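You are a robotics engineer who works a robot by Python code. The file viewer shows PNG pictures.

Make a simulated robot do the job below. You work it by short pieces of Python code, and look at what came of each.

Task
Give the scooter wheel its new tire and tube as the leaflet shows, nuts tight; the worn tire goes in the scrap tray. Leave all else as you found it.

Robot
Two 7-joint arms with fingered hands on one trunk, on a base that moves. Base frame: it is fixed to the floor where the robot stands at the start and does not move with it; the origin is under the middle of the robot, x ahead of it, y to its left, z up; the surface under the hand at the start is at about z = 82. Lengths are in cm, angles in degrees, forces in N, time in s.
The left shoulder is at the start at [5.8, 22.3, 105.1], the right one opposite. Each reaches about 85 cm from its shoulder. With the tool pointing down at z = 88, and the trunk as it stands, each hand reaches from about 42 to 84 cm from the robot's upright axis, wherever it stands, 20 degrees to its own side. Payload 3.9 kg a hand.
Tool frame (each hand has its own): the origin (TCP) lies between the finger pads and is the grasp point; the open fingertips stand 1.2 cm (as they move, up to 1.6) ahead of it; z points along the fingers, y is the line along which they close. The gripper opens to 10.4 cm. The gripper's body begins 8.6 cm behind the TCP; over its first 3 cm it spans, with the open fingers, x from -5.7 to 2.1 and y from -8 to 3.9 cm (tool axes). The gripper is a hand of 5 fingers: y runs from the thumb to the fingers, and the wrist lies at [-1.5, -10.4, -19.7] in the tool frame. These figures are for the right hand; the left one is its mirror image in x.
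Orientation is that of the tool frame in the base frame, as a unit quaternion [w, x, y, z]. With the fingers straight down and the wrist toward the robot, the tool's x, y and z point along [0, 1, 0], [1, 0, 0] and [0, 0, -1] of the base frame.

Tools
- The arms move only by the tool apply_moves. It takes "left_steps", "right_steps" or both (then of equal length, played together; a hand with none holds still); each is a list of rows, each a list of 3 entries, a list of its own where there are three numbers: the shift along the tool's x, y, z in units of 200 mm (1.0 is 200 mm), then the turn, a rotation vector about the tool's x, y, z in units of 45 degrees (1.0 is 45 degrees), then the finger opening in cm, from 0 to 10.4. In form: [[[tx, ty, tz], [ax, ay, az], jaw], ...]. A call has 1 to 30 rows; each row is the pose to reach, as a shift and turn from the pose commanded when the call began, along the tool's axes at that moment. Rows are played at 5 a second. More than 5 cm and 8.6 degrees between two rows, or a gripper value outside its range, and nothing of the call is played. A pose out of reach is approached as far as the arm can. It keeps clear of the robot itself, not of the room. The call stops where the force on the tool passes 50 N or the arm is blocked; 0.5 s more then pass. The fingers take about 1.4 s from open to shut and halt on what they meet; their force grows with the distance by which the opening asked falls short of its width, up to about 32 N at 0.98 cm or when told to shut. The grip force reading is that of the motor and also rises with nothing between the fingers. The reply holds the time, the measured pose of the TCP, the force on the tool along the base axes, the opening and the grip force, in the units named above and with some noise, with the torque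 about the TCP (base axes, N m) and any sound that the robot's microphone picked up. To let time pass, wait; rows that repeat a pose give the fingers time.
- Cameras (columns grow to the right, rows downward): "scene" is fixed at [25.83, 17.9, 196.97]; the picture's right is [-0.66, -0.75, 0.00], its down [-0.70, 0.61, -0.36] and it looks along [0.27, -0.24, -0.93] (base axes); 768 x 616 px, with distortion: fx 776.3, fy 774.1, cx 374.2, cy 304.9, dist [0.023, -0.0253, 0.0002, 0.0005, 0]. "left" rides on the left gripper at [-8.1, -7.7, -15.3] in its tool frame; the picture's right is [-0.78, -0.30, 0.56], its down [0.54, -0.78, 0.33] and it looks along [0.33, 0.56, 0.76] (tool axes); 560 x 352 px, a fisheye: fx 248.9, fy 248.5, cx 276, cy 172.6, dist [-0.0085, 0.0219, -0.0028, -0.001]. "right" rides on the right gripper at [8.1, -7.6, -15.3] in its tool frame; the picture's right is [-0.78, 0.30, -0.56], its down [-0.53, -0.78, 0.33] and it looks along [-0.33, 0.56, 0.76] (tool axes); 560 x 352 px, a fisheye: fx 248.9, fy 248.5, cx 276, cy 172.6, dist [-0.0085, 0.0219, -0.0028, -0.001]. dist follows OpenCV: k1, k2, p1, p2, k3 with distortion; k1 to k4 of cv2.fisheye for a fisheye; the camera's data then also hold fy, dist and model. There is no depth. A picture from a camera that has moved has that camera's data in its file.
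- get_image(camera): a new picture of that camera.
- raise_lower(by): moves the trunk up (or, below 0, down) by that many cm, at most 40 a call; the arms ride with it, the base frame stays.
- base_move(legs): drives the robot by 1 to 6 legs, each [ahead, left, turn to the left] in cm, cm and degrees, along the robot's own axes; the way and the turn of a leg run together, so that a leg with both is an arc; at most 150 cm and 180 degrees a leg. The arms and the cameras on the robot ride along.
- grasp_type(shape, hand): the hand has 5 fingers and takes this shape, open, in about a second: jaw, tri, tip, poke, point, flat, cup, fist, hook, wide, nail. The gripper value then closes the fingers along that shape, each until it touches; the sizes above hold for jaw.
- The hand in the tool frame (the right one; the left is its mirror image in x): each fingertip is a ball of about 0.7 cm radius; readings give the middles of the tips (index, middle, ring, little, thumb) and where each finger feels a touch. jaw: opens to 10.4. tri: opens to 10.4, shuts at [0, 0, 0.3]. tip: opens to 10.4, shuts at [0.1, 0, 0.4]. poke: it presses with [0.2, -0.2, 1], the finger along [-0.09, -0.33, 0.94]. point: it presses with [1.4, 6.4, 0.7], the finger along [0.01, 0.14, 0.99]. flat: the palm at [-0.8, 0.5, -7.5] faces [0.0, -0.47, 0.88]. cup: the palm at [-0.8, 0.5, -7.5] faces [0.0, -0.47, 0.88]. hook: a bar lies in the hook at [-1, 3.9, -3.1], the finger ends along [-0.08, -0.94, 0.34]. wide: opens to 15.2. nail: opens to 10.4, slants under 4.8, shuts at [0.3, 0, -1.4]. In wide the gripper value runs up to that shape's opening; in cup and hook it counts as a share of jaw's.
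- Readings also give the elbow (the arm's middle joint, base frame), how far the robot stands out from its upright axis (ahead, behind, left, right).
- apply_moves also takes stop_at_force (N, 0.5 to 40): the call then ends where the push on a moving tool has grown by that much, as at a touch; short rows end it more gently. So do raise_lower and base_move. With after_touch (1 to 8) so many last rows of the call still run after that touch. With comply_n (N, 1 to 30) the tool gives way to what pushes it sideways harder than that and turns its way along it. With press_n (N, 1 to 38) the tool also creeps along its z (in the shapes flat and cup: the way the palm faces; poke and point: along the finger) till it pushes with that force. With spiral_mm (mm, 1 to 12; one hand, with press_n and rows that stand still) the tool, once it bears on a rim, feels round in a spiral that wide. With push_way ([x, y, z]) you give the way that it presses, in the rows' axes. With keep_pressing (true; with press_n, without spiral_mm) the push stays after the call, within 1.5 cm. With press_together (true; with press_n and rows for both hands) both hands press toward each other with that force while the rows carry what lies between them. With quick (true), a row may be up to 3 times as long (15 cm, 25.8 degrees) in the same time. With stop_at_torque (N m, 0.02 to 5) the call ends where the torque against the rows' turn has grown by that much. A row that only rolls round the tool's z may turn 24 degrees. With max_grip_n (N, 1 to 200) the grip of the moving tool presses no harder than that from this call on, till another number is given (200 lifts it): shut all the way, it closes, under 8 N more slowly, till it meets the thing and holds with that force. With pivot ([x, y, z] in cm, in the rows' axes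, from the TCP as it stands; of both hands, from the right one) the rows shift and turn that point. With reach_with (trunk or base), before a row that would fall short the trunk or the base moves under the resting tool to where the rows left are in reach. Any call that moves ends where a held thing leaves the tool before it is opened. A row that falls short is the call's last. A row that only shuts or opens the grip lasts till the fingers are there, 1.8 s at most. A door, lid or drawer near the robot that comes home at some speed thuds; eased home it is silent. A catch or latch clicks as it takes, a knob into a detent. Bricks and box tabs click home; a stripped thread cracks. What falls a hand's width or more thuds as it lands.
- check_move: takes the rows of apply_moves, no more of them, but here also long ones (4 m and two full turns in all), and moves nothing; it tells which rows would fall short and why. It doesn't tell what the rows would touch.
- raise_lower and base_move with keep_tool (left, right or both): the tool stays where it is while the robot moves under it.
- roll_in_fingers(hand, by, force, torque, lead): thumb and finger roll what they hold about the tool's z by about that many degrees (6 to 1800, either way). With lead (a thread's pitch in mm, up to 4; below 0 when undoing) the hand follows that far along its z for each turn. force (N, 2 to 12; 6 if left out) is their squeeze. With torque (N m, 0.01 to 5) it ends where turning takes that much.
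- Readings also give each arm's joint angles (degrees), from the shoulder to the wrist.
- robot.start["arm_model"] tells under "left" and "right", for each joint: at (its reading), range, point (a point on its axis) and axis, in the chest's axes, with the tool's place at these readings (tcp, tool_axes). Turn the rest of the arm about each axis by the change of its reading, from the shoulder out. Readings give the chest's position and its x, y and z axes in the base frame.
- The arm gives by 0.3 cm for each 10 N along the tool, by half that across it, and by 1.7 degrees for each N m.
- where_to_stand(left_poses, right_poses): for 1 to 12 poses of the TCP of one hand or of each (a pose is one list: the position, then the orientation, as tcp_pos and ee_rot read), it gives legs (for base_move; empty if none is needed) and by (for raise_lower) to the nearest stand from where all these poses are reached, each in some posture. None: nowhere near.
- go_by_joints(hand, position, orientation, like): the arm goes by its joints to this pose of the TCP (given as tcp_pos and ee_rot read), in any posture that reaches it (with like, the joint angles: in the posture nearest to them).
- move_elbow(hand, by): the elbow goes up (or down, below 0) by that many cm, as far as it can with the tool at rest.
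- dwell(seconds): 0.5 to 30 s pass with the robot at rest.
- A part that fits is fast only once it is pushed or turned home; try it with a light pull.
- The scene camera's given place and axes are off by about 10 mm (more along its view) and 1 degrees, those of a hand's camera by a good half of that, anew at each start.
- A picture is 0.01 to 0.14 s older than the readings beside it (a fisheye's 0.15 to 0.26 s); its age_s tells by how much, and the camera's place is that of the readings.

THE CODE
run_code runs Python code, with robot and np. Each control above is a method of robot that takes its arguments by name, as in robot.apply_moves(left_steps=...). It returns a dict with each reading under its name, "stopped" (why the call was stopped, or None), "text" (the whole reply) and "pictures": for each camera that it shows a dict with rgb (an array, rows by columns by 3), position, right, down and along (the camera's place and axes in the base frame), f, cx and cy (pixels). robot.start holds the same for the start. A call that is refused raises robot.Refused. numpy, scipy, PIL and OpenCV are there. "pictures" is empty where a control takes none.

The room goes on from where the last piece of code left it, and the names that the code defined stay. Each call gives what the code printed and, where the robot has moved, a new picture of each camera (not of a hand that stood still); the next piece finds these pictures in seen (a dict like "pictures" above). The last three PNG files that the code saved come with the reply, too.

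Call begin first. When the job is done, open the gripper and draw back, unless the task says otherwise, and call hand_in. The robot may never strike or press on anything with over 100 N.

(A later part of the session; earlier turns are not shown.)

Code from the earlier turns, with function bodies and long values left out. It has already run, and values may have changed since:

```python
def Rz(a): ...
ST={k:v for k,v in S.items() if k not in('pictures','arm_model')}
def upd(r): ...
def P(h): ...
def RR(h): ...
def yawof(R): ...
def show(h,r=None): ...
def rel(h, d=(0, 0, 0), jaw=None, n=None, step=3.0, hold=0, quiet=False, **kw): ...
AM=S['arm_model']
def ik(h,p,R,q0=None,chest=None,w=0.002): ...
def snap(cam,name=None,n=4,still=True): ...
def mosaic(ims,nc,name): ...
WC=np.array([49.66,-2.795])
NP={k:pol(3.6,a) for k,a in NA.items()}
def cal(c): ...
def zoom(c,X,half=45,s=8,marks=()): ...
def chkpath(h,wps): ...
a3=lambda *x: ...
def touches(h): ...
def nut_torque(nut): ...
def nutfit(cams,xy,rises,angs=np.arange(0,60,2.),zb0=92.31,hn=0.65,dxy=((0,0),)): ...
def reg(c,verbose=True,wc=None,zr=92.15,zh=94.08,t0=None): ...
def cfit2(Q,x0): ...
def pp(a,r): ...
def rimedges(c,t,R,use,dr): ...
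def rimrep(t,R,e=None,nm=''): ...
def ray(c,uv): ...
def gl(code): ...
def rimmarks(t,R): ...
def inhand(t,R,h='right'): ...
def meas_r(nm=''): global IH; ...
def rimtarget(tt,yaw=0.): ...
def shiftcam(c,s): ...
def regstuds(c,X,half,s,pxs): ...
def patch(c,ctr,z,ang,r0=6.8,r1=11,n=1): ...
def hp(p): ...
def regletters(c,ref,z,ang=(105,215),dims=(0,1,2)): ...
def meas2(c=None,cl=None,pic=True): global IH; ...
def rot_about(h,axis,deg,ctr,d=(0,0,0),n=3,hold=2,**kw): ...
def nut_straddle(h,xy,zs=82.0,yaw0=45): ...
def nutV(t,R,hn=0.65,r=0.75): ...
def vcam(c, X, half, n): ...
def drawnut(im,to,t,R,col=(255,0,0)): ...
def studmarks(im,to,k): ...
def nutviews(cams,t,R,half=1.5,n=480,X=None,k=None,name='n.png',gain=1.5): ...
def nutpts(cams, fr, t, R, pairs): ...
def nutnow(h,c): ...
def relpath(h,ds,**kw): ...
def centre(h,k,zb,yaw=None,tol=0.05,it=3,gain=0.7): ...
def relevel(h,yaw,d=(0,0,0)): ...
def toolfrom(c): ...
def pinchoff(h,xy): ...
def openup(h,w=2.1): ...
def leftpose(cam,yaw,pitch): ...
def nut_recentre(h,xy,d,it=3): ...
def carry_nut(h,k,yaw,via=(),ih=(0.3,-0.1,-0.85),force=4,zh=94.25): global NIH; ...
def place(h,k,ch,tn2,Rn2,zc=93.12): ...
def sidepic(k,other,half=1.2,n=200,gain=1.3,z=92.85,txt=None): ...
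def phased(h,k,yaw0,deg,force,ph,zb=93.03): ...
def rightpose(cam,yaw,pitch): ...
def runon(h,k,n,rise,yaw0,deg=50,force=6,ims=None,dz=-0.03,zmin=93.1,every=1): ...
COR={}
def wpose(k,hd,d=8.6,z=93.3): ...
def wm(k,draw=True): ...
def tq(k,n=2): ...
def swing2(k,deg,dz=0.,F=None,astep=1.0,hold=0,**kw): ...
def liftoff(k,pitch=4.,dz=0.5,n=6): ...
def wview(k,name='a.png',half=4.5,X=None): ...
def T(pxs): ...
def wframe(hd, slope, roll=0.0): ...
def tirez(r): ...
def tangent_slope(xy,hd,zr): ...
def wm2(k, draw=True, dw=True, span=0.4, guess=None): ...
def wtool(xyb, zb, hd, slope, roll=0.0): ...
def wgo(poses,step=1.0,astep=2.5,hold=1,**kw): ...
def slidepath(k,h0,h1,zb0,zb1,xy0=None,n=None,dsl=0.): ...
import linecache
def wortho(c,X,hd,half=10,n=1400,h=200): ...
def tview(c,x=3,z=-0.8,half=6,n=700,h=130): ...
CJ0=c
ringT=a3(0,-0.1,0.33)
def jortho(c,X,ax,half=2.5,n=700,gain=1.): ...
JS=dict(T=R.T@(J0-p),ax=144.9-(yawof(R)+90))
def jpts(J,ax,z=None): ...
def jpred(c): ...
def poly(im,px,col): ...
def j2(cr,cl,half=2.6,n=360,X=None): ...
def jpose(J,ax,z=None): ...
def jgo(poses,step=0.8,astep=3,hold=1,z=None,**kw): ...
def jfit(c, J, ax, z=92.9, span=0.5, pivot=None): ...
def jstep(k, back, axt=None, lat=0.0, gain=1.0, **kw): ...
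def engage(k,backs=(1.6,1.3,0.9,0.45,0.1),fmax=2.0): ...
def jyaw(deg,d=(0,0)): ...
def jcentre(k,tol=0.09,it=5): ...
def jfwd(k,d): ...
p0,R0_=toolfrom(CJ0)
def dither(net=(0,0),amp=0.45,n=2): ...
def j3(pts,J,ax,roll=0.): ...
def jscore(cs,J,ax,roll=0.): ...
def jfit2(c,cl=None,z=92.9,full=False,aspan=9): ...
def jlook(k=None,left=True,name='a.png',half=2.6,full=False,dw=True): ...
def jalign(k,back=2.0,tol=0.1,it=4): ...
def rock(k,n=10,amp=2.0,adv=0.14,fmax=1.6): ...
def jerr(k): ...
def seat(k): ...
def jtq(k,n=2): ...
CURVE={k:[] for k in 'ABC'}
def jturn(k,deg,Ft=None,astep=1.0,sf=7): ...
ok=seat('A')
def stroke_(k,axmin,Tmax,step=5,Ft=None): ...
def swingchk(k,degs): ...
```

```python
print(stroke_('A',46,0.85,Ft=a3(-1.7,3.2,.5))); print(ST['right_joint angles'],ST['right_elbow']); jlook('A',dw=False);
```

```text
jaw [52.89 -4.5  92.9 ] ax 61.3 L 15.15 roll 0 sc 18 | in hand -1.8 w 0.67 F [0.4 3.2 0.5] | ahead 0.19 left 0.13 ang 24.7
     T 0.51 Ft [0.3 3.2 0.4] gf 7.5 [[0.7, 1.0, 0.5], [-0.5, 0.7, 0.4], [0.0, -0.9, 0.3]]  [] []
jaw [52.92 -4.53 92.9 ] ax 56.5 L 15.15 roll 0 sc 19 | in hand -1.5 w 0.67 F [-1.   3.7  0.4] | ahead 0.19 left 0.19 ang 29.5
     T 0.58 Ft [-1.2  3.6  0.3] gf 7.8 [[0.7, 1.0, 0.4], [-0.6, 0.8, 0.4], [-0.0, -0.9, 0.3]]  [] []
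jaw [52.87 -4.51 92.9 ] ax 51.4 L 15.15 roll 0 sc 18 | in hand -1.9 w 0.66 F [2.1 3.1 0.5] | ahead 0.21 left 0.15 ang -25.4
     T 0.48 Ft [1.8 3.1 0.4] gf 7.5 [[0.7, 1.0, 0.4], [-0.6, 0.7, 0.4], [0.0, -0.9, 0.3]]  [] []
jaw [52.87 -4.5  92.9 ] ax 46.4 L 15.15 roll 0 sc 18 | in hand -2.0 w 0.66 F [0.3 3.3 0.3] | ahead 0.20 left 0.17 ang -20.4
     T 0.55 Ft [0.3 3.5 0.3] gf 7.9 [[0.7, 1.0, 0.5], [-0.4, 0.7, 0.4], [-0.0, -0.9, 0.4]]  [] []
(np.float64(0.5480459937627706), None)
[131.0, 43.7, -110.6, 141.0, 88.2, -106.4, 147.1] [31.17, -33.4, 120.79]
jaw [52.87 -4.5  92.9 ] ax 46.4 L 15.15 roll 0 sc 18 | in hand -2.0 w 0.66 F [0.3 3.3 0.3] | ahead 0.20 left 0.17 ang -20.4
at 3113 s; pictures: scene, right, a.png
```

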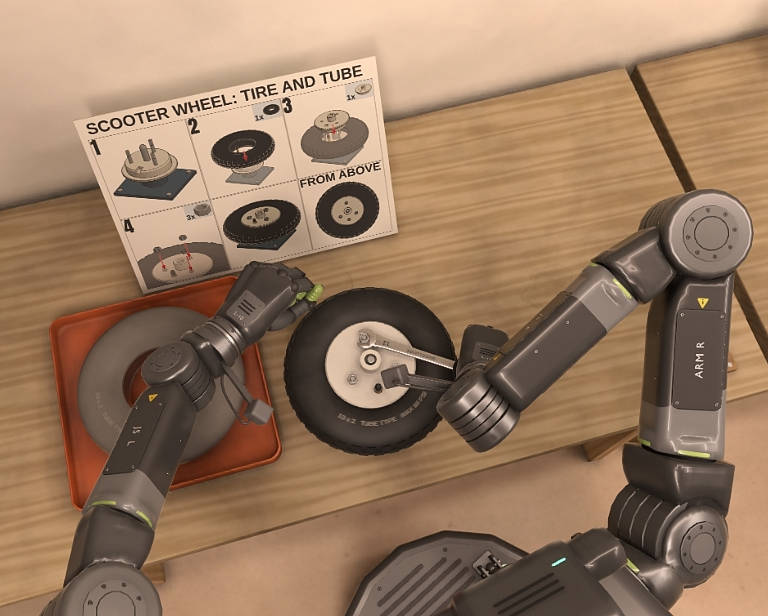

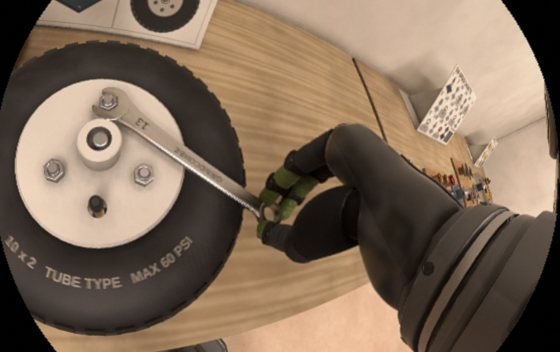

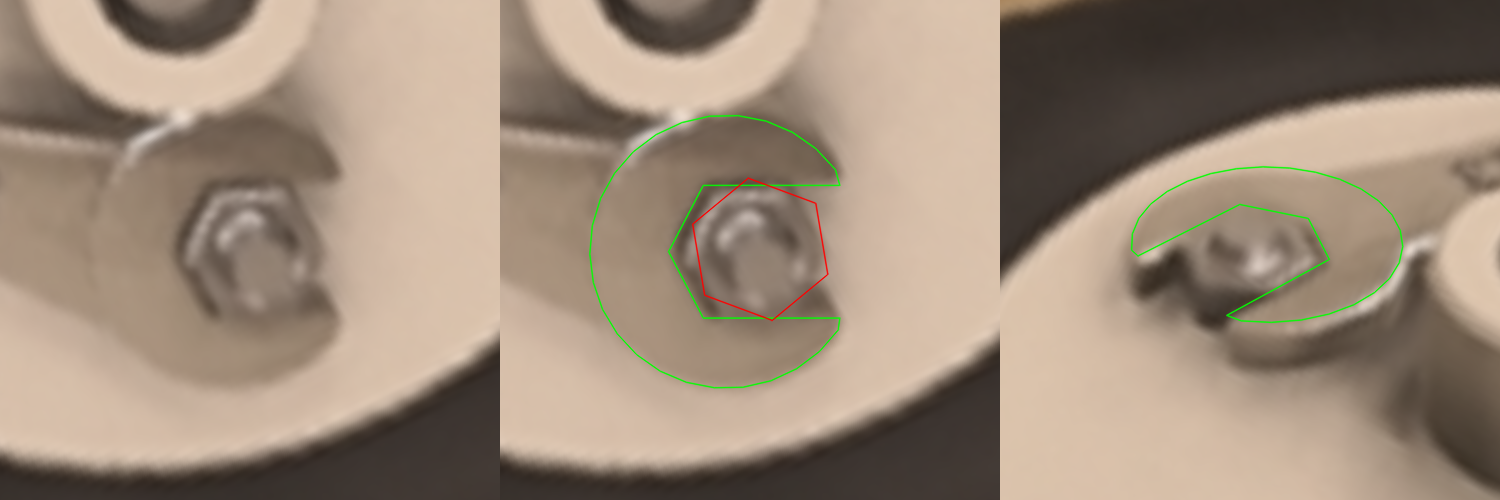

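```python
COR['A']=(JS['A']+2)%60
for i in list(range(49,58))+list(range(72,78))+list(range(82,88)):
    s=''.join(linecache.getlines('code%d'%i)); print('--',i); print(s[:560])
```

```text
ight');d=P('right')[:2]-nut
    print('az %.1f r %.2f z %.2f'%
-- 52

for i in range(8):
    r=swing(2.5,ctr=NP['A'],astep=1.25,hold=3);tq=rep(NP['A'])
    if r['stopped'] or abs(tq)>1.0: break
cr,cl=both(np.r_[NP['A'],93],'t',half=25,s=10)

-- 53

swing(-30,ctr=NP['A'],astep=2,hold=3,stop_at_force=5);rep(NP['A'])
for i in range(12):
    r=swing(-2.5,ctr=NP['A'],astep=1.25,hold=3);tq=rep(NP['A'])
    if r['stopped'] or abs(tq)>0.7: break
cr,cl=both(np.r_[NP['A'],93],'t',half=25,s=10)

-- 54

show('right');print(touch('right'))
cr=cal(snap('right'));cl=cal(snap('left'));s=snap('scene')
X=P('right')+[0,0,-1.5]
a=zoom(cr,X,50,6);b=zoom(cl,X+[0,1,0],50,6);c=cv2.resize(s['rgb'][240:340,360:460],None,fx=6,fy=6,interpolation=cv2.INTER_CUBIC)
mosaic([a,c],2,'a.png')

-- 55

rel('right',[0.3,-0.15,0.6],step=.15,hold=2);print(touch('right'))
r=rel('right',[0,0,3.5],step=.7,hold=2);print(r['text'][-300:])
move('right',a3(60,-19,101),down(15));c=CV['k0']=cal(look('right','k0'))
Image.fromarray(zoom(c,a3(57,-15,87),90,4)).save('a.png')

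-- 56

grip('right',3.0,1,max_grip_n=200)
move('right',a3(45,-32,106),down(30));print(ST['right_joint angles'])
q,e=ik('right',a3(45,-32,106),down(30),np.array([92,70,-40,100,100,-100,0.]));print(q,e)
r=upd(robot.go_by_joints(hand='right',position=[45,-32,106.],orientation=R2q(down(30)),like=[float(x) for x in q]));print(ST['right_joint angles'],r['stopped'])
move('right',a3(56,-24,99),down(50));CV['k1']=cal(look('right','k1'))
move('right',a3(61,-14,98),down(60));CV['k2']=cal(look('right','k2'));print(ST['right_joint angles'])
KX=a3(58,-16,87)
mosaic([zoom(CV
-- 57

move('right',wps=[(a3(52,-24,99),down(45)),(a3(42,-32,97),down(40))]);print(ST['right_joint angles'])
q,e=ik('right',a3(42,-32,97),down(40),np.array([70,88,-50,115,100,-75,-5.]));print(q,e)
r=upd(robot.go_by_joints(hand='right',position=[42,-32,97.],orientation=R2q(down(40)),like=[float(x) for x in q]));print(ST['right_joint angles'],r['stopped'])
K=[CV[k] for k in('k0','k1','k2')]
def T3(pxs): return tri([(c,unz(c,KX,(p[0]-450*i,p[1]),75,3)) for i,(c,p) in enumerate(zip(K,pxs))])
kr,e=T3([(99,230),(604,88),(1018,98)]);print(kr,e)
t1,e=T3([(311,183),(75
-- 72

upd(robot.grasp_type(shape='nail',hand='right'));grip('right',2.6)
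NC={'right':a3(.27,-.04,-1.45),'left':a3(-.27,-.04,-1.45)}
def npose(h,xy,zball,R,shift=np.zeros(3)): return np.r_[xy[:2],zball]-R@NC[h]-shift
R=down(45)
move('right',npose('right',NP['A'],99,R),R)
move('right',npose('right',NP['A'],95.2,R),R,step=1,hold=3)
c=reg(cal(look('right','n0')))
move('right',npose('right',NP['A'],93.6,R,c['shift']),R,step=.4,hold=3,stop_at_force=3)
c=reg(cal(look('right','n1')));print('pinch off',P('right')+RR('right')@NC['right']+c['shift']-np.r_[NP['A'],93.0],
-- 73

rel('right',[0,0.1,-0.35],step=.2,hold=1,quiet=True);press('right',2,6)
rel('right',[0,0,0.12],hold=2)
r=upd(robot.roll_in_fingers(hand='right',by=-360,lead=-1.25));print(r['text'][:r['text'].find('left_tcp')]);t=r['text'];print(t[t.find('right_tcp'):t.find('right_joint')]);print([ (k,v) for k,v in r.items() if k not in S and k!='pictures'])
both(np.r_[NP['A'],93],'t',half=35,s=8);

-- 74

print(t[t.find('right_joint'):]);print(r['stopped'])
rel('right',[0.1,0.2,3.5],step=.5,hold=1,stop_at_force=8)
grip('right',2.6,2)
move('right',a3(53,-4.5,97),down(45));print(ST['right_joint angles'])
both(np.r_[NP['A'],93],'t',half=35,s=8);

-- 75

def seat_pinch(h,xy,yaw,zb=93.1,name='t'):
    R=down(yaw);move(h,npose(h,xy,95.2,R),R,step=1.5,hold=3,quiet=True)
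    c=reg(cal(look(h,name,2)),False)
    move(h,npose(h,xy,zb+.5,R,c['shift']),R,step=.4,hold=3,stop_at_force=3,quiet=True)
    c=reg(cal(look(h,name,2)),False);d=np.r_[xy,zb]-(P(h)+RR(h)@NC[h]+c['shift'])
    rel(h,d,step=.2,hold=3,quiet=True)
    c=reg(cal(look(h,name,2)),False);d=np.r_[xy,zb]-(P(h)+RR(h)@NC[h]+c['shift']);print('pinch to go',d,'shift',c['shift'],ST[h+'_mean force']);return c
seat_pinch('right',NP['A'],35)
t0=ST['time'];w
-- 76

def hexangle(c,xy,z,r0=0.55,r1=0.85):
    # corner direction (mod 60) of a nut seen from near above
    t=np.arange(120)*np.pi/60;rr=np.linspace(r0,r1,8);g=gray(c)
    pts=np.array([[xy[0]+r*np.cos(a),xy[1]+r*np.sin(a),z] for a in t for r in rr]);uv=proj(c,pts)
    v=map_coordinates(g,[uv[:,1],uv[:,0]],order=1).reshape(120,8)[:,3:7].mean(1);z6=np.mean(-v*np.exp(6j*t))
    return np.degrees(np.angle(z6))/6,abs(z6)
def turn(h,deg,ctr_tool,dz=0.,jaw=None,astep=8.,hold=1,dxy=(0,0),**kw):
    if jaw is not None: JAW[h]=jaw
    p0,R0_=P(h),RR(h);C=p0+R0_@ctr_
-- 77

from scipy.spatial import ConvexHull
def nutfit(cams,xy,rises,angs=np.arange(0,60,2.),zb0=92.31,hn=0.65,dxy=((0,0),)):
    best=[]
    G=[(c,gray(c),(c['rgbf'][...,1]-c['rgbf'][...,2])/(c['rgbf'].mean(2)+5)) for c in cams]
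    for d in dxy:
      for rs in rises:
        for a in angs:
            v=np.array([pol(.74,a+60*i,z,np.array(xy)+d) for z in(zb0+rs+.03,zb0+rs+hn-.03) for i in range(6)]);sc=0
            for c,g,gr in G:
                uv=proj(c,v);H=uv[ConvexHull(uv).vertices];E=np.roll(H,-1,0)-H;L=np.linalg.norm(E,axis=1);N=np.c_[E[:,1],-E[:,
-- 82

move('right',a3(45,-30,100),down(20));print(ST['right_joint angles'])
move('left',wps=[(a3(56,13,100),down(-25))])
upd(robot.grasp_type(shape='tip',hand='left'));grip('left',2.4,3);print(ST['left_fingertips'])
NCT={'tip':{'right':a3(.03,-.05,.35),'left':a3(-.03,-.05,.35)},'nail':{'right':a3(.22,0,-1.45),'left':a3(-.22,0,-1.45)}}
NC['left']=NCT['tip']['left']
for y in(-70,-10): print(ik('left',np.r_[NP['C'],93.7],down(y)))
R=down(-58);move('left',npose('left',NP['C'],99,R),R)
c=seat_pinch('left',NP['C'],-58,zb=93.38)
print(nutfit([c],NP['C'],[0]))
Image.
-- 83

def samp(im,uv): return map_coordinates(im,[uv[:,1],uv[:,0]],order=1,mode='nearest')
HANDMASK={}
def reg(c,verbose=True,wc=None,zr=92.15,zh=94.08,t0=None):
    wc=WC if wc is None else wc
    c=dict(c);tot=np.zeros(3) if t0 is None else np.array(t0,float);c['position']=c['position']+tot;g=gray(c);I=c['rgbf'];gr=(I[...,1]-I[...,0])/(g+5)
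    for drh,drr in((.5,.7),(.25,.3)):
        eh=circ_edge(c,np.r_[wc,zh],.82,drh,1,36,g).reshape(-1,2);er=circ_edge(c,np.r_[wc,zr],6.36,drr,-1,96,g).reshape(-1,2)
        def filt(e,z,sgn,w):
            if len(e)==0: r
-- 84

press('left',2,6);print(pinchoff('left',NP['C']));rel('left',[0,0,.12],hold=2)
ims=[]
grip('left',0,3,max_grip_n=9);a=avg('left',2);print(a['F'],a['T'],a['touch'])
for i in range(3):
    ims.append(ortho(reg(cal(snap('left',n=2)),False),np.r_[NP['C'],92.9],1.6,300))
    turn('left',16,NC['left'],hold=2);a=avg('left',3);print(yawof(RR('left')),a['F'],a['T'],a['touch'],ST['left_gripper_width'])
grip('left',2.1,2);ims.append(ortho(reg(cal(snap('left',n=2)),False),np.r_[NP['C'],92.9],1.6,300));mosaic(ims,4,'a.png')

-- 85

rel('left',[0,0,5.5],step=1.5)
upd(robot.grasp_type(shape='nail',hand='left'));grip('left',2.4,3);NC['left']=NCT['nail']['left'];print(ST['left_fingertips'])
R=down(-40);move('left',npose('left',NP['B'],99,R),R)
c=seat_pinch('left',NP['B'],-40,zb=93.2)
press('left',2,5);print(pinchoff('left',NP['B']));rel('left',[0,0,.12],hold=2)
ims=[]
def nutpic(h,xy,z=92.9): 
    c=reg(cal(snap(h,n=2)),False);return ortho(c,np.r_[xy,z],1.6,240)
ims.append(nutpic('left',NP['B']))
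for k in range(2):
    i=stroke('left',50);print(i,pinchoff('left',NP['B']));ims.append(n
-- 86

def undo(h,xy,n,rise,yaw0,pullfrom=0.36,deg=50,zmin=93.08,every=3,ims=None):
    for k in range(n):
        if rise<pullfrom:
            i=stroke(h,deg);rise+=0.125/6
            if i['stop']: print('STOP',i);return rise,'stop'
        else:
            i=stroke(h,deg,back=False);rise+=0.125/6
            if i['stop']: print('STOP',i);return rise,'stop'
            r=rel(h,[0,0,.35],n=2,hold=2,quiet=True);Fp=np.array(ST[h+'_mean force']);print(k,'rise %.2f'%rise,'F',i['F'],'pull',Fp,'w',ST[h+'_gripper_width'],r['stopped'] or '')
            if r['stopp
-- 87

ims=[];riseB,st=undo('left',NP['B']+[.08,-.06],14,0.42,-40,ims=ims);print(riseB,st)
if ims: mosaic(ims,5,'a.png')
at 3113 s; pictures: none, as the robot has not moved
```

```python
KNOWN=('time','left_','right_','trunk travel','robot x','stands out','chest ')
SOUNDS=[]
def upd(r):
    for k,v in r.items():
        if k!='pictures': ST[k]=v
    for l in r.get('text','').split('\n'):
        if l and not l.startswith(KNOWN) and not l.startswith('stopped'):
            SOUNDS.append((ST.get('time'),l)); print('!!',l[:200])
    return r
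Ft=a3(0.3,3.5,.3)
for d in (-2,-2,-2,-2,-2,-2,-2,-2):
    T_,Ft,s=jturn('A',d,Ft)
    if s or T_<-0.6 or ST['right_gripper_width']<0.45 or jerr('A')[0]>0.45: break
jlook('A',dw=False);
```

```text
!! right joints allow a turn about the tool's z of: [60.0, -10.0]
jaw [52.89 -4.48 92.9 ] ax 48.2 L 15.15 roll 0 sc 18 | in hand -2.0 w 0.66 F [-2.8  0.6  0.3] | ahead 0.17 left 0.16 ang 0.3
     T 0.06 Ft [-2.6  0.5  0.3] gf 8.0 [[0.7, 1.0, 0.4], [-0.5, 0.6, 0.4], [-0.0, -0.9, 0.3]]  [] []
!! right joints allow a turn about the tool's z of: [60.0, 0.0]
jaw [52.89 -4.5  92.9 ] ax 50.0 L 15.15 roll 0 sc 18 | in hand -2.2 w 0.66 F [-1.5 -0.2  0.3] | ahead 0.18 left 0.17 ang -1.6
     T -0.04 Ft [-1.9 -0.2  0.4] gf 7.4 [[0.7, 0.9, 0.4], [-0.6, 0.7, 0.4], [0.0, -1.0, 0.3]]  [] []
!! right joints allow a turn about the tool's z of: [60.0, 0.0]
jaw [52.85 -4.54 92.9 ] ax 52.0 L 15.15 roll 0 sc 19 | in hand -2.5 w 0.67 F [ 0.1 -0.   0.2] | ahead 0.25 left 0.15 ang -3.5
     T -0.04 Ft [ 0.  -0.2  0.3] gf 7.7 [[0.8, 0.9, 0.4], [-0.5, 0.6, 0.4], [-0.1, -1.0, 0.3]]  [] []
!! right joints allow a turn about the tool's z of: [60.0, 0.0]
jaw [52.87 -4.55 92.9 ] ax 53.6 L 15.15 roll 0 sc 19 | in hand -2.5 w 0.67 F [-0.6  0.   0.8] | ahead 0.25 left 0.17 ang -5.2
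     T -0.01 Ft [-0.6 -0.1  0.5] gf 8.5 [[0.8, 0.9, 0.4], [-0.5, 0.6, 0.4], [0.0, -1.0, 0.3]]  [] []
!! right joints allow a turn about the tool's z of: [60.0, 0.0]
jaw [52.89 -4.54 92.9 ] ax 55.7 L 15.15 roll 0 sc 19 | in hand -2.5 w 0.53 F [-0.3 -2.   0.4] | ahead 0.22 left 0.16 ang -7.3
     T -0.38 Ft [-0.1 -2.3  0.4] gf 8.1 [[0.7, 0.8, 0.4], [-0.6, 0.6, 0.3], [-0.1, -1.1, 0.4]]  [] []
!! right joints allow a turn about the tool's z of: [70.0, 0.0]
jaw [52.9  -4.54 92.9 ] ax 57.6 L 15.15 roll 0 sc 19 | in hand -2.2 w 0.54 F [-0.3 -3.   0.5] | ahead 0.22 left 0.17 ang -9.2
     T -0.47 Ft [-0.4 -2.9  0.5] gf 8.4 [[0.6, 0.8, 0.4], [-0.6, 0.5, 0.4], [-0.1, -1.1, 0.4]]  [] []
!! right joints allow a turn about the tool's z of: [70.0, -10.0]
jaw [52.91 -4.53 92.9 ] ax 59.8 L 15.15 roll 0 sc 19 | in hand -2.3 w 0.52 F [-0.9 -4.   0.1] | ahead 0.21 left 0.17 ang -11.4
     T -0.63 Ft [-0.7 -3.9  0.2] gf 8.3 [[0.7, 0.8, 0.4], [-0.6, 0.6, 0.5], [-0.1, -1.1, 0.4]]  [] []
jaw [52.91 -4.53 92.9 ] ax 59.8 L 15.15 roll 0 sc 19 | in hand -2.3 w 0.52 F [-0.9 -4.   0.1] | ahead 0.21 left 0.17 ang -11.4
at 3127 s; pictures: scene, right, a.png
```

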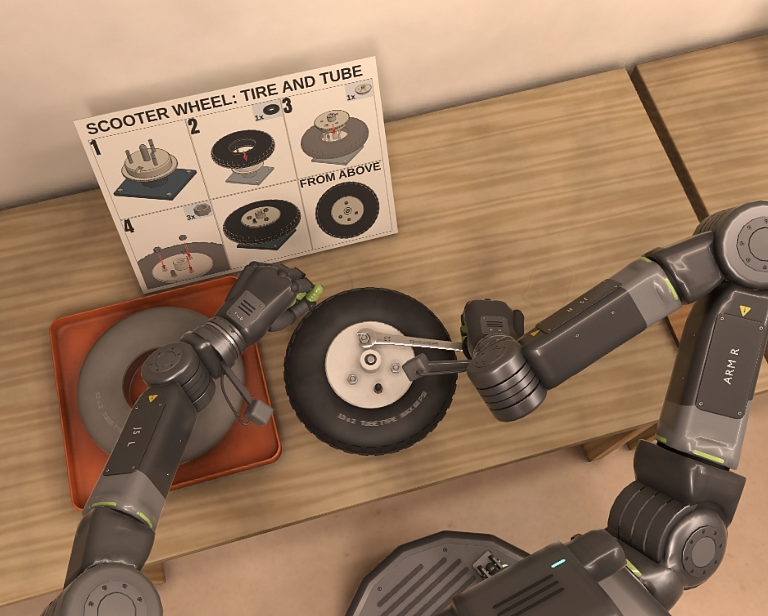

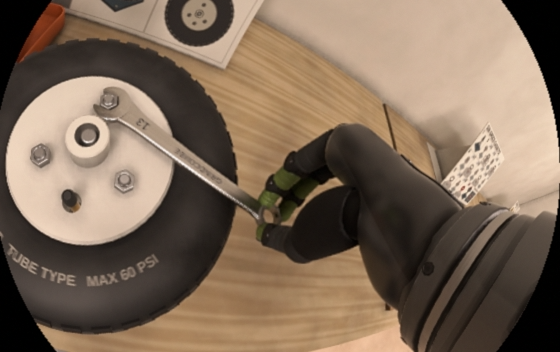

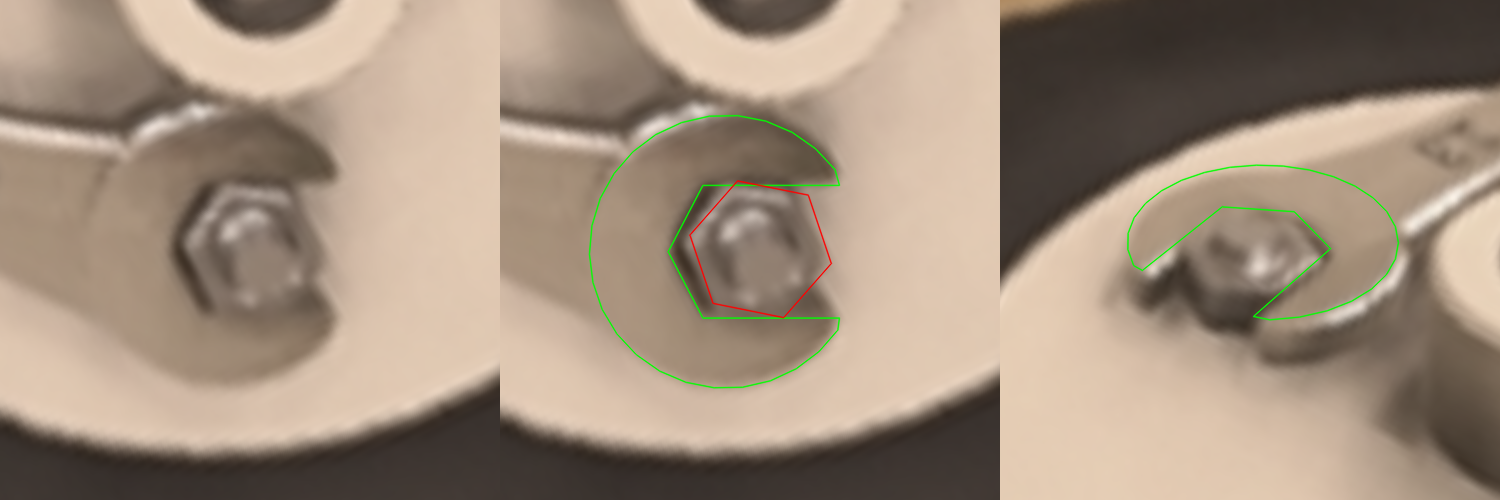

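```python
KNOWN=KNOWN+('right joints allow','left joints allow')
Ft=a3(-.7,0,0)
for d in (6,4,3,2):
    T_,Ft,s=jturn('A',d,Ft)
    if s or T_>0.7 or ST['right_gripper_width']<0.45 or jerr('A')[0]>0.45: break
print(ST['right_joint angles'])
COR['A']=(JS['A']+4.5)%60
def release(k):
    T_,Ft,s=jturn(k,-4.5,None)
    for i in range(5):
        if jerr(k)[0]>2.15: break
        r=rel('right',np.r_[pp(JS['A'],-min(0.7,2.35-jerr(k)[0])),0],step=.2,hold=1,quiet=True,stop_at_force=3.5); jlook(k,name=None,left=False)
        if r['stopped'] or (RR('right').T@np.array(ST['right_mean force']))[0]>2: print('stuck',r['stopped']); return False
    return True
print(release('A')); jlook('A',dw=False);
```

```text
jaw [52.86 -4.54 92.9 ] ax 54.1 L 15.15 roll 0 sc 19 | in hand -2.3 w 0.47 F [0.1 0.1 0.3] | ahead 0.24 left 0.15 ang -5.7
     T -0.03 Ft [ 0.4 -0.   0.3] gf 7.8 [[0.6, 0.9, 0.4], [-0.6, 0.7, 0.4], [-0.0, -1.0, 0.4]]  [] []
jaw [52.91 -4.5  92.9 ] ax 50.4 L 15.15 roll 0 sc 18 | in hand -1.9 w 0.50 F [-0.7  2.4  0.4] | ahead 0.18 left 0.18 ang -2.0
     T 0.40 Ft [-0.6  2.6  0.5] gf 7.8 [[0.6, 1.1, 0.4], [-0.6, 0.7, 0.5], [0.0, -0.8, 0.3]]  [] []
jaw [52.86 -4.51 92.9 ] ax 47.3 L 15.20 roll 0 sc 19 | in hand -1.8 w 0.52 F [-1.8  4.5  0.1] | ahead 0.21 left 0.16 ang 1.2
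     T 0.63 Ft [-1.1  4.3  0.2] gf 7.7 [[0.7, 1.0, 0.4], [-0.5, 0.7, 0.4], [-0.1, -0.8, 0.2]]  [] []
jaw [52.85 -4.51 92.9 ] ax 45.4 L 15.20 roll 0 sc 18 | in hand -1.8 w 0.52 F [-0.5  3.8  0.1] | ahead 0.22 left 0.16 ang 3.0
     T 0.56 Ft [-0.9  3.8  0.2] gf 7.9 [[0.8, 1.0, 0.5], [-0.5, 0.8, 0.4], [0.0, -0.8, 0.3]]  [] []
[137.0, 40.8, -116.7, 140.7, 90.8, -101.6, 148.7]
jaw [52.88 -4.51 92.9 ] ax 49.4 L 15.15 roll 0 sc 18 | in hand -2.5 w 0.76 F [0.2 0.2 0.3] | ahead 0.20 left 0.17 ang 0.5
     T 0.00 Ft [-0.1  0.   0.5] gf 5.6 [[0.7, 0.9, 0.4], [-0.5, 0.7, 0.4], [0.0, -0.9, 0.3]]  [] []
jaw [52.54 -4.96 92.9 ] ax 49.6 L 15.25 roll 0 sc 18 | in hand -2.3 w 0.76 F [0.5 0.4 0.5] | ahead 0.76 left 0.20 ang 0.3
jaw [52.  -5.5 92.9] ax 49.6 L 15.15 roll 0 sc 16 | in hand -2.3 w 0.76 F [-0.2  0.5  0.1] | ahead 1.52 left 0.14 ang 0.3
!! right hand out of reach, approached as far as the arm can: row 4 (row 4: joint 4 at its end (1 is at the shoulder); short by 0.4 cm and 0.0 degrees)
jaw [50.03 -3.69 92.9 ] ax 60.7 L 15.10 roll 0 sc 15 | in hand 8.7 w 0.76 F [-0.1 -0.3  0.6] | ahead 0.88 left -2.76 ang -10.7
!! right hand out of reach, approached as far as the arm can: row 4 (row 4: joint 4 at its end (1 is at the shoulder); short by 0.4 cm and 0.0 degrees)
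jaw [51.56 -5.88 92.9 ] ax 51.5 L 15.15 roll 0 sc 16 | in hand 0.1 w 0.76 F [0.2 0.  0.6] | ahead 2.09 left -0.02 ang -1.5
jaw [51.47 -6.06 92.9 ] ax 51.7 L 15.15 roll 0 sc 17 | in hand 0.3 w 0.70 F [ 0.  -0.3  0.3] | ahead 2.29 left 0.01 ang -1.8
True
jaw [51.47 -6.06 92.9 ] ax 51.7 L 15.15 roll 0 sc 16 | in hand 0.3 w 0.70 F [ 0.  -0.3  0.3] | ahead 2.29 left 0.01 ang -1.8
at 3147 s; pictures: scene, right, a.png
```

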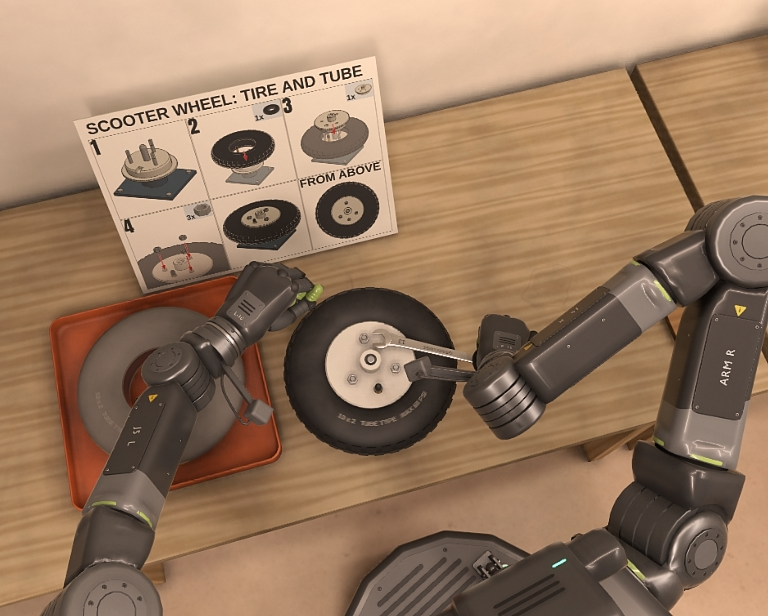

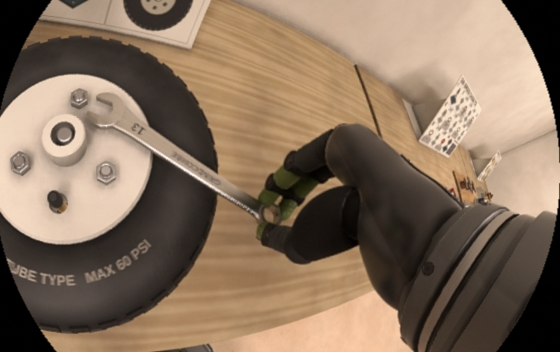

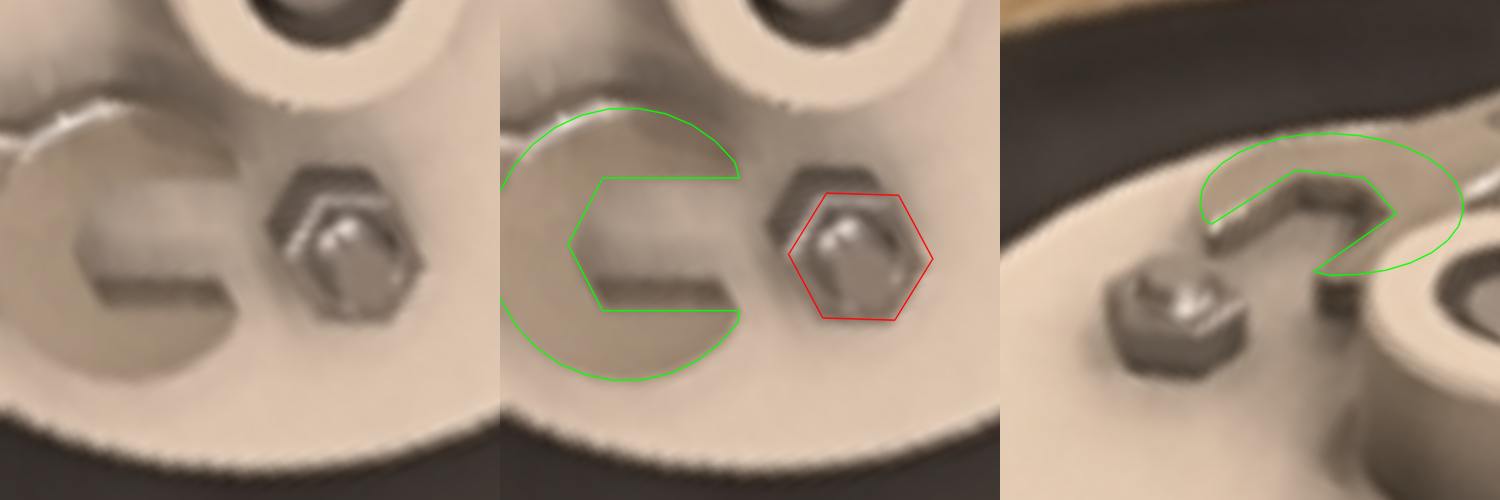

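```python
JS['T']=a3(15.08,0.4,0.0); JS['ax']=13.3
print(P('right'),yawof(RR('right')))
Jc=NP['C'][:2]-pp(107,2.5)
path=[(np.array([51.2,-6.6]),60),(np.array([50.6,-7.4]),75),(np.array([49.2,-7.8]),95),(Jc,107)]
print(Jc,np.linalg.norm(Jc-WC[:2]))
r=jgo(path,step=0.8,astep=3,stop_at_force=4); print(touches('right'),ST['right_joint angles'])
ims=jlook('C',name='a.png')
c=JS['c']; p,R=toolfrom(c); cl=reg(cal(snap('left',n=3)),False)
mosaic(ims+[zoom(CJ0,p0+R0_@ringT,35,7),zoom(c,p+R@ringT,35,7),zoom(cl,p+R@ringT,25,10)],3,'a.png'); print(ST['right_fingertips'])
```

```text
[ 39.32 -15.06  93.43] -53.63634801763344
[47.54 -7.29] 4.965622130741811
!! right hand out of reach, approached as far as the arm can: row 1 (row 1: joint 4 at its end (1 is at the shoulder); short by 0.6 cm and 3.0 degrees)
right p [ 39.31 -15.06  93.43] yaw -53.6 z [-0.01 -0.01 -1.  ] F [ 0.4 -0.7 -0.8] T [-0.04 -0.02  0.03] w 0.7 gf 5.3 stop: None
[array([0.68, 0.89, 0.34]), array([-0.5 ,  0.62,  0.43]), None, None, array([-0.03, -0.87,  0.3 ])] [139.7, 49.4, -119.5, 144.0, 85.9, -101.3, 139.4]
jaw [51.47 -6.06 92.9 ] ax 51.7 L 15.15 roll 0 sc 17 | in hand 0.3 w 0.70 F [ 0.1 -0.1  0.2] | ahead -1.97 left 4.52 ang -4.7
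[[0.9, 1.11, 0.43], [-0.98, 0.82, 0.37], [-2.52, -0.38, -6.55], [-3.63, -0.52, -7.0], [0.03, -1.29, 0.25]]
at 3148 s; pictures: scene, a.png
```

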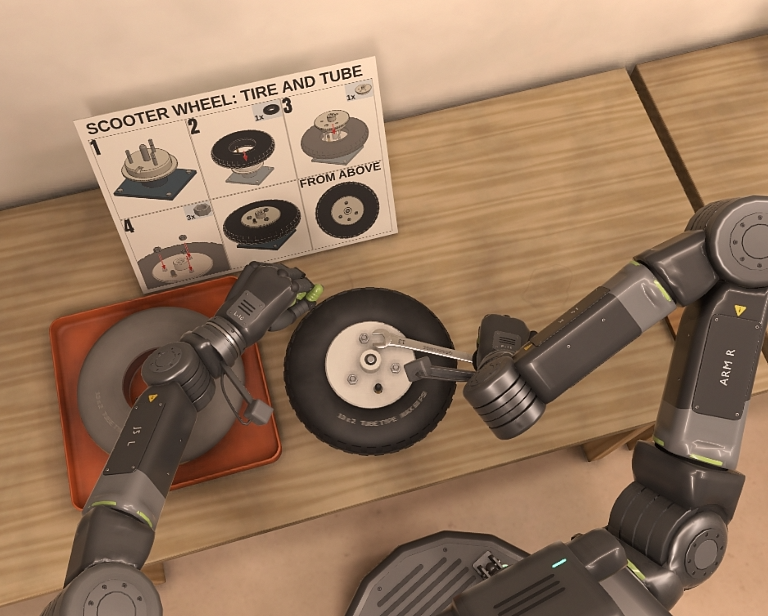

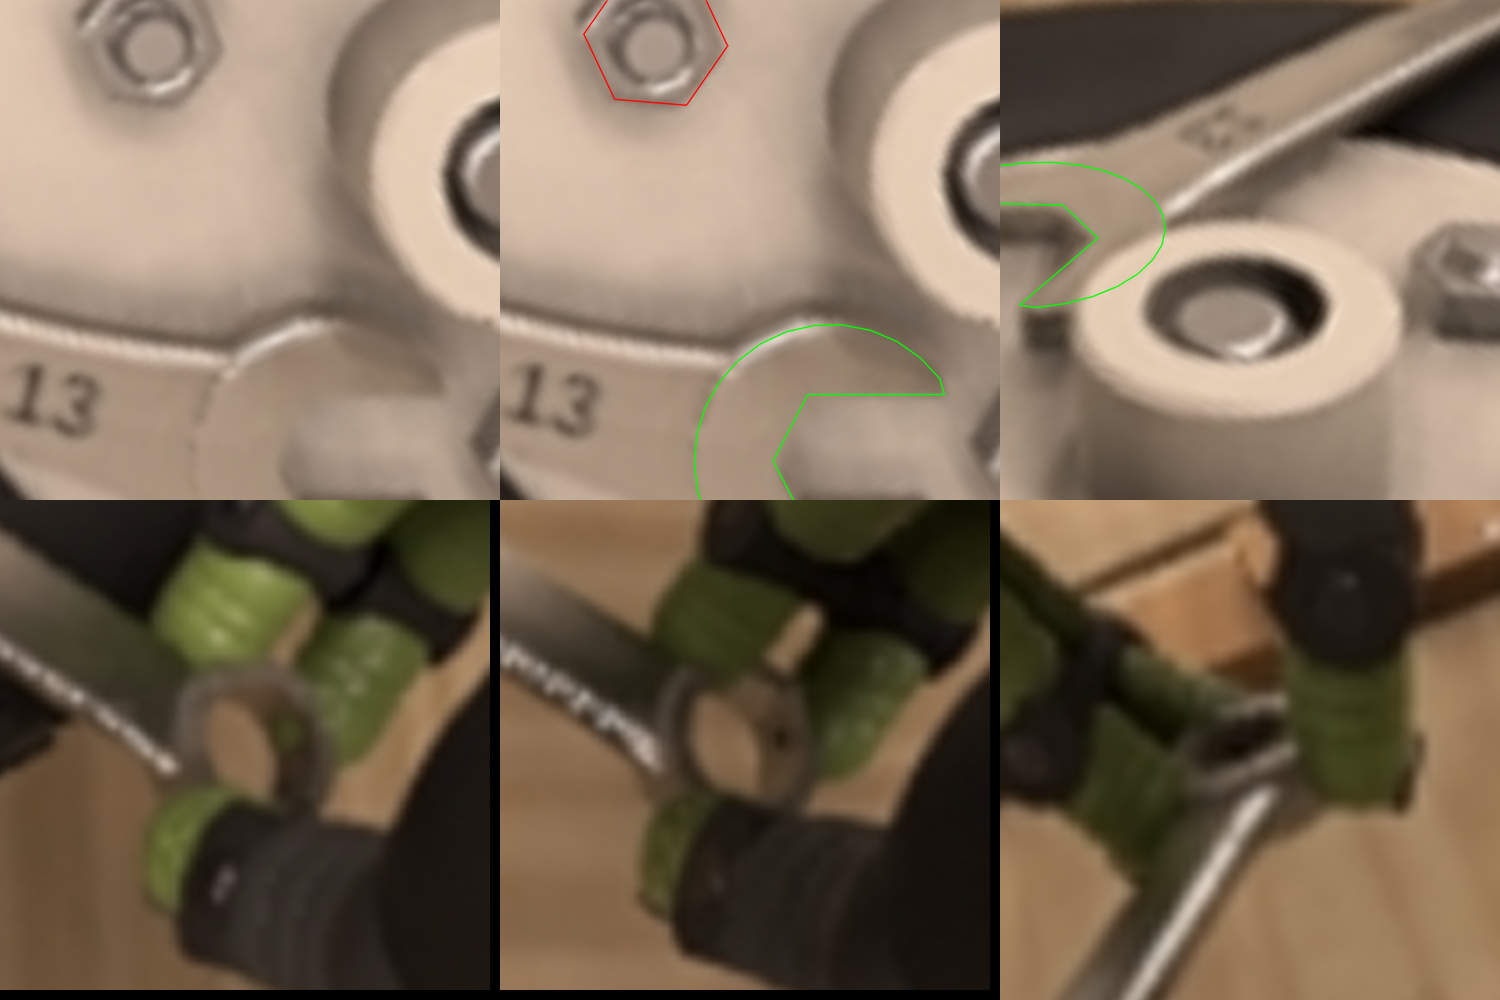

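```python
qs=[np.array(ST['right_joint angles']),np.array([88,54,-64,89,89,-71,-8.]),np.array([100,62,-80,135,68,-105,100.])]
for sh in [(0,0),(-6,0),(-10,0),(-10,5),(-6,6),(-14,3)]:
    out=[]
    for k,ax,bk in [('A',52,2.3),('C',155,2.4),('C',107,2.4),('C',85,2.4),('C',65,2.4),('C',50,2.4),('C',35,2.4)]:
        p,R=jpose(NP[k][:2]-pp(ax,bk),ax); best=min((ik('right',p-np.r_[sh,0],R,q0) for q0 in qs),key=lambda x:x[1]); out.append((k,ax,round(best[1],1),best[0].round().astype(int).tolist()))
    print(sh); [print('   ',o) for o in out]
print(AM['right']['range'],ST['left_joint angles'],ST['stands out'])
```

```text
(0, 0)
    ('A', 52, 0.4, [119, 55, -98, 143, 80, -114, 136])
    ('C', 155, 0.0, [85, 56, -63, 91, 94, -71, -18])
    ('C', 107, 0.0, [98, 83, -80, 129, 71, -72, 47])
    ('C', 85, 0.5, [83, 83, -61, 143, 66, -93, 77])
    ('C', 65, 3.8, [107, 69, -81, 143, 79, -114, 109])
    ('C', 50, 4.4, [126, 51, -102, 143, 96, -114, 144])
    ('C', 35, 3.0, [138, 32, -113, 143, 112, -102, 171])
(-6, 0)
    ('A', 52, 0.0, [136, 48, -122, 133, 79, -97, 131])
    ('C', 155, 0.0, [88, 46, -63, 73, 93, -73, -26])
    ('C', 107, 0.0, [84, 73, -64, 117, 68, -75, 42])
    ('C', 85, 0.0, [99, 76, -80, 133, 62, -89, 76])
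    ('C', 65, 0.0, [101, 68, -80, 143, 66, -111, 107])
    ('C', 50, 0.6, [120, 54, -100, 143, 82, -114, 139])
    ('C', 35, 0.0, [138, 36, -117, 142, 100, -101, 165])
(-10, 0)
    ('A', 52, 0.0, [134, 46, -122, 124, 78, -94, 126])
    ('C', 155, 0.0, [91, 39, -63, 59, 93, -74, -33])
    ('C', 107, 0.0, [84, 67, -64, 109, 66, -75, 39])
    ('C', 85, 0.0, [99, 71, -81, 125, 61, -88, 73])
    ('C', 65, 0.0, [100, 65, -81, 135, 63, -109, 103])
    ('C', 50, 0.0, [137, 49, -121, 137, 81, -99, 136])
    ('C', 35, 0.0, [135, 37, -118, 134, 96, -102, 158])
(-10, 5)
    ('A', 52, 0.0, [100, 60, -83, 125, 62, -113, 110])
    ('C', 155, 0.0, [91, 41, -62, 53, 95, -77, -40])
    ('C', 107, 0.0, [84, 72, -64, 104, 71, -71, 31])
    ('C', 85, 0.0, [99, 78, -81, 122, 62, -82, 65])
    ('C', 65, 0.0, [100, 74, -81, 134, 61, -103, 94])
    ('C', 50, 0.0, [140, 61, -125, 138, 75, -100, 126])
    ('C', 35, 0.0, [138, 48, -122, 137, 90, -104, 150])
(-6, 6)
    ('A', 52, 0.0, [102, 65, -83, 133, 65, -114, 113])
    ('C', 155, 0.0, [88, 49, -61, 67, 96, -76, -35])
    ('C', 107, 0.0, [84, 80, -65, 112, 73, -70, 32])
    ('C', 85, 0.0, [99, 86, -80, 129, 64, -82, 64])
    ('C', 65, 0.0, [100, 81, -80, 141, 63, -103, 94])
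    ('C', 50, 0.9, [117, 70, -97, 143, 74, -114, 122])
    ('C', 35, 0.7, [128, 54, -109, 143, 91, -114, 153])
(-14, 3)
    ('A', 52, 0.0, [101, 53, -84, 116, 60, -112, 109])
    ('C', 155, 0.0, [95, 29, -62, 34, 94, -77, -48])
    ('C', 107, 0.0, [86, 64, -65, 97, 68, -73, 30])
    ('C', 85, 0.0, [99, 70, -81, 115, 61, -83, 66])
    ('C', 65, 0.0, [100, 66, -82, 126, 60, -103, 94])
    ('C', 50, 0.0, [137, 53, -124, 130, 76, -96, 126])
    ('C', 35, 0.0, [134, 42, -121, 128, 89, -102, 148])
[[-66.0, 170.0], [-23.0, 147.0], [-147.0, 147.0], [2.0, 144.0], [-164.0, 164.0], [-115.0, 115.0], [-172.0, 172.0]] [119.8, 13.3, -130.7, 77.3, 53.8, 33.4, 57.9] [62.7, 41.5, 36.1, 53.6]
at 3148 s; pictures: none, as the robot has not moved
```

```python
r=rel('right',(0.6,0.1,-0.35),n=3,hold=1,stop_at_force=3.5)
pb=P('right')
r=upd(robot.base_move(legs=[[-9.5,0,0]],keep_tool='both',stop_at_force=8)); print(r['stopped'],ST['robot x, y, heading'],P('right')-pb,ST['right_joint angles'],touches('right')); show('right'); show('left')
jlook('A');
```

```text
right p [ 39.96 -14.89  92.96] yaw -53.7 z [-0.01 -0.01 -1.  ] F [-0.2 -0.9  1. ] T [-0.02 -0.01  0.02] w 0.69 gf 5.6 stop: None
None [-4.75, 10.55, -0.1] [ 0.05 -0.06 -0.01] [133.9, 44.4, -120.9, 124.3, 79.2, -96.1, 126.4] [array([0.65, 0.91, 0.45]), array([-0.49,  0.63,  0.33]), None, None, array([-0.01, -1.  ,  0.33])]
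right p [ 40.01 -14.95  92.95] yaw -53.6 z [-0.02 -0.02 -1.  ] F [0.1 0.1 0.7] T [-0.02 -0.02  0.  ] w 0.69 gf 5.8 stop: None
left p [62.16 -1.92 98.  ] yaw -79.7 z [ 0.12 -0.66 -0.74] F [0.7 0.4 0. ] T [-0.03 -0.01  0.  ] w 9.6 gf 0.1 stop: None
jaw [52.4  -6.39 92.9 ] ax 49.3 L 15.20 roll 0 sc 17 | in hand -2.0 w 0.69 F [-0.3 -0.2  0.3] | ahead 1.94 left 1.03 ang 0.6
at 3152 s; pictures: scene, right, a.png
```

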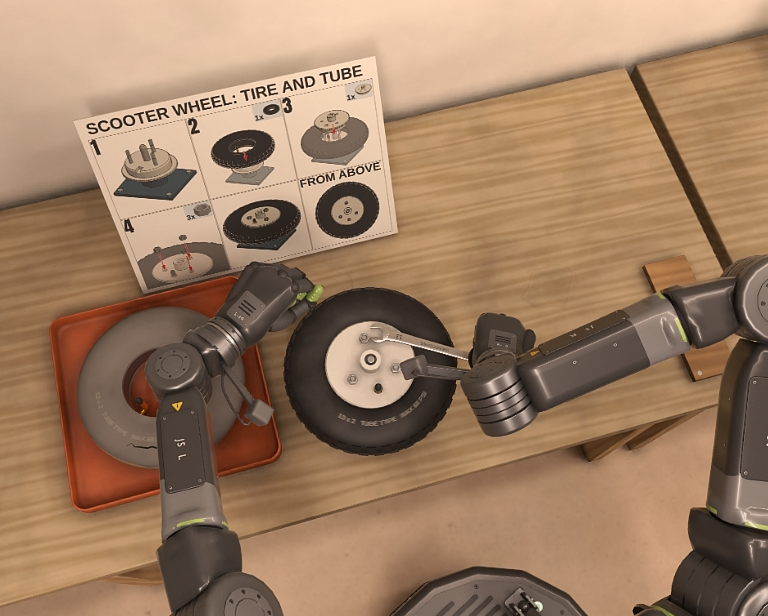

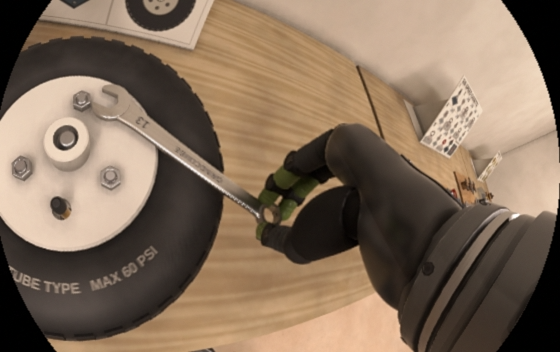

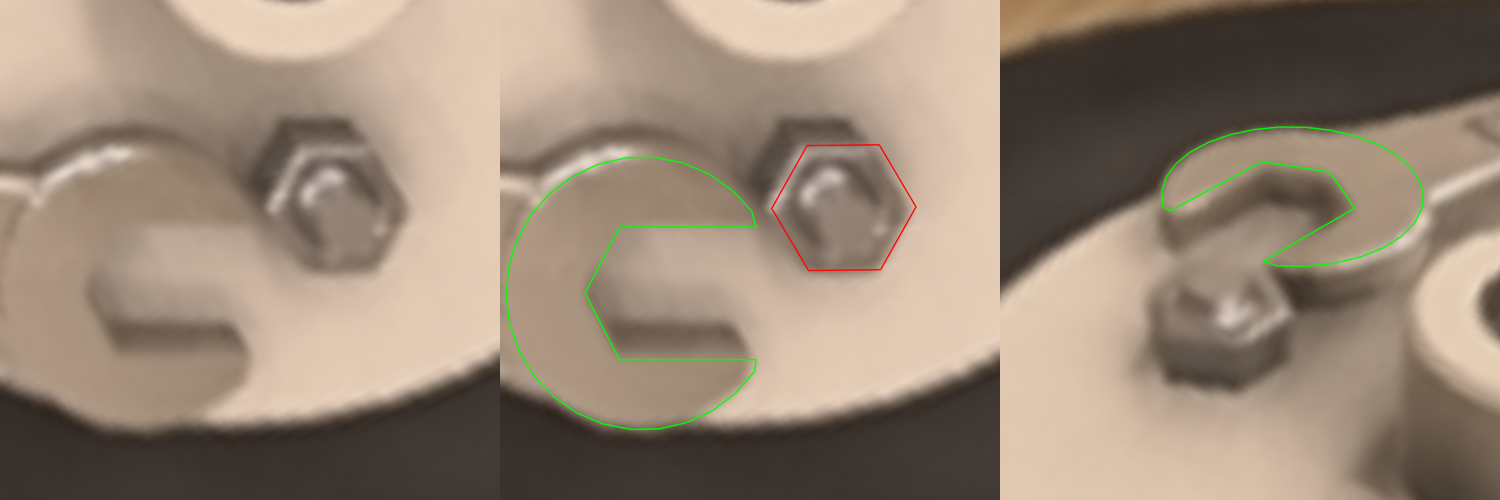

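```python
JS['T']=a3(15.08,0.45,0.0); JS['ax']=13.1
path=[(np.array([51.8,-7.0]),58),(np.array([50.7,-7.6]),75),(np.array([49.2,-7.9]),95),(Jc,107)]
r=jgo(path,step=0.8,astep=3,stop_at_force=4); print(touches('right'),ST['right_joint angles'])
r=dither(n=1); jlook('C',name=None,left=False)
print(nutfit([JS['c']],NP['C'][:2],[0.],angs=np.arange(0,60,1.)))
def jalign(k,back=2.1,tol=0.3,it=4,gain=0.6):
    for i in range(it):
        a_,l_,g_=jerr(k)
        if JS['s']<14: print('bad fit'); return False
        if abs(l_)<tol and abs(a_-back)<0.25 and abs(g_-l_*3.8)<2.0: return True
        g2=g_-l_*3.8*gain*0.5
        if abs(g2)>1.2:
            r=rot_about('right',(0,0,1),g2,JS['J']-JS['sh'],n=max(2,int(abs(g2)/1.5)),hold=0,stop_at_force=3.5)
        r=dither(pp(JS['A'],a_-back)+pp(JS['A']+90,l_*(gain if abs(l_)<1 else 0.85)),n=1)
        jlook(k,name=None,left=False)
        if r['stopped']: print('stop',r['stopped']); return False
    return abs(jerr(k)[1])<tol+.1
print(jalign('C')); jlook('C',dw=False);
```

```text
right p [ 48.14 -22.29  92.97] yaw 3.6 z [-0. -0. -1.] F [-0.5 -0.1  0.7] T [ 0.01 -0.04 -0.01] w 0.55 gf 5.6 stop: None
[array([0.82, 0.89, 0.4 ]), array([-0.6 ,  0.58,  0.41]), None, None, array([ 0.03, -0.93,  0.29])] [133.0, 67.3, -121.3, 110.0, 78.1, -57.9, 42.7]
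jaw [46.62 -7.26 92.9 ] ax 111.0 L 15.10 roll 0 sc 22 | in hand 2.2 w 0.68 F [ 0.1 -0.3  0.2] | ahead 2.14 left -0.89 ang -4.0
(np.float64(39.60884207073645), np.float64(44.0), 0.0, (0, 0))
jaw [47.49 -6.94 92.9 ] ax 106.4 L 15.15 roll 0 sc 21 | in hand 0.2 w 0.49 F [-0.3 -0.1  0.3] | ahead 2.15 left 0.21 ang 0.6
True
jaw [47.49 -6.94 92.9 ] ax 106.4 L 15.15 roll 0 sc 21 | in hand 0.2 w 0.49 F [-0.3 -0.1  0.3] | ahead 2.15 left 0.21 ang 0.6
at 3163 s; pictures: scene, right, a.png
```

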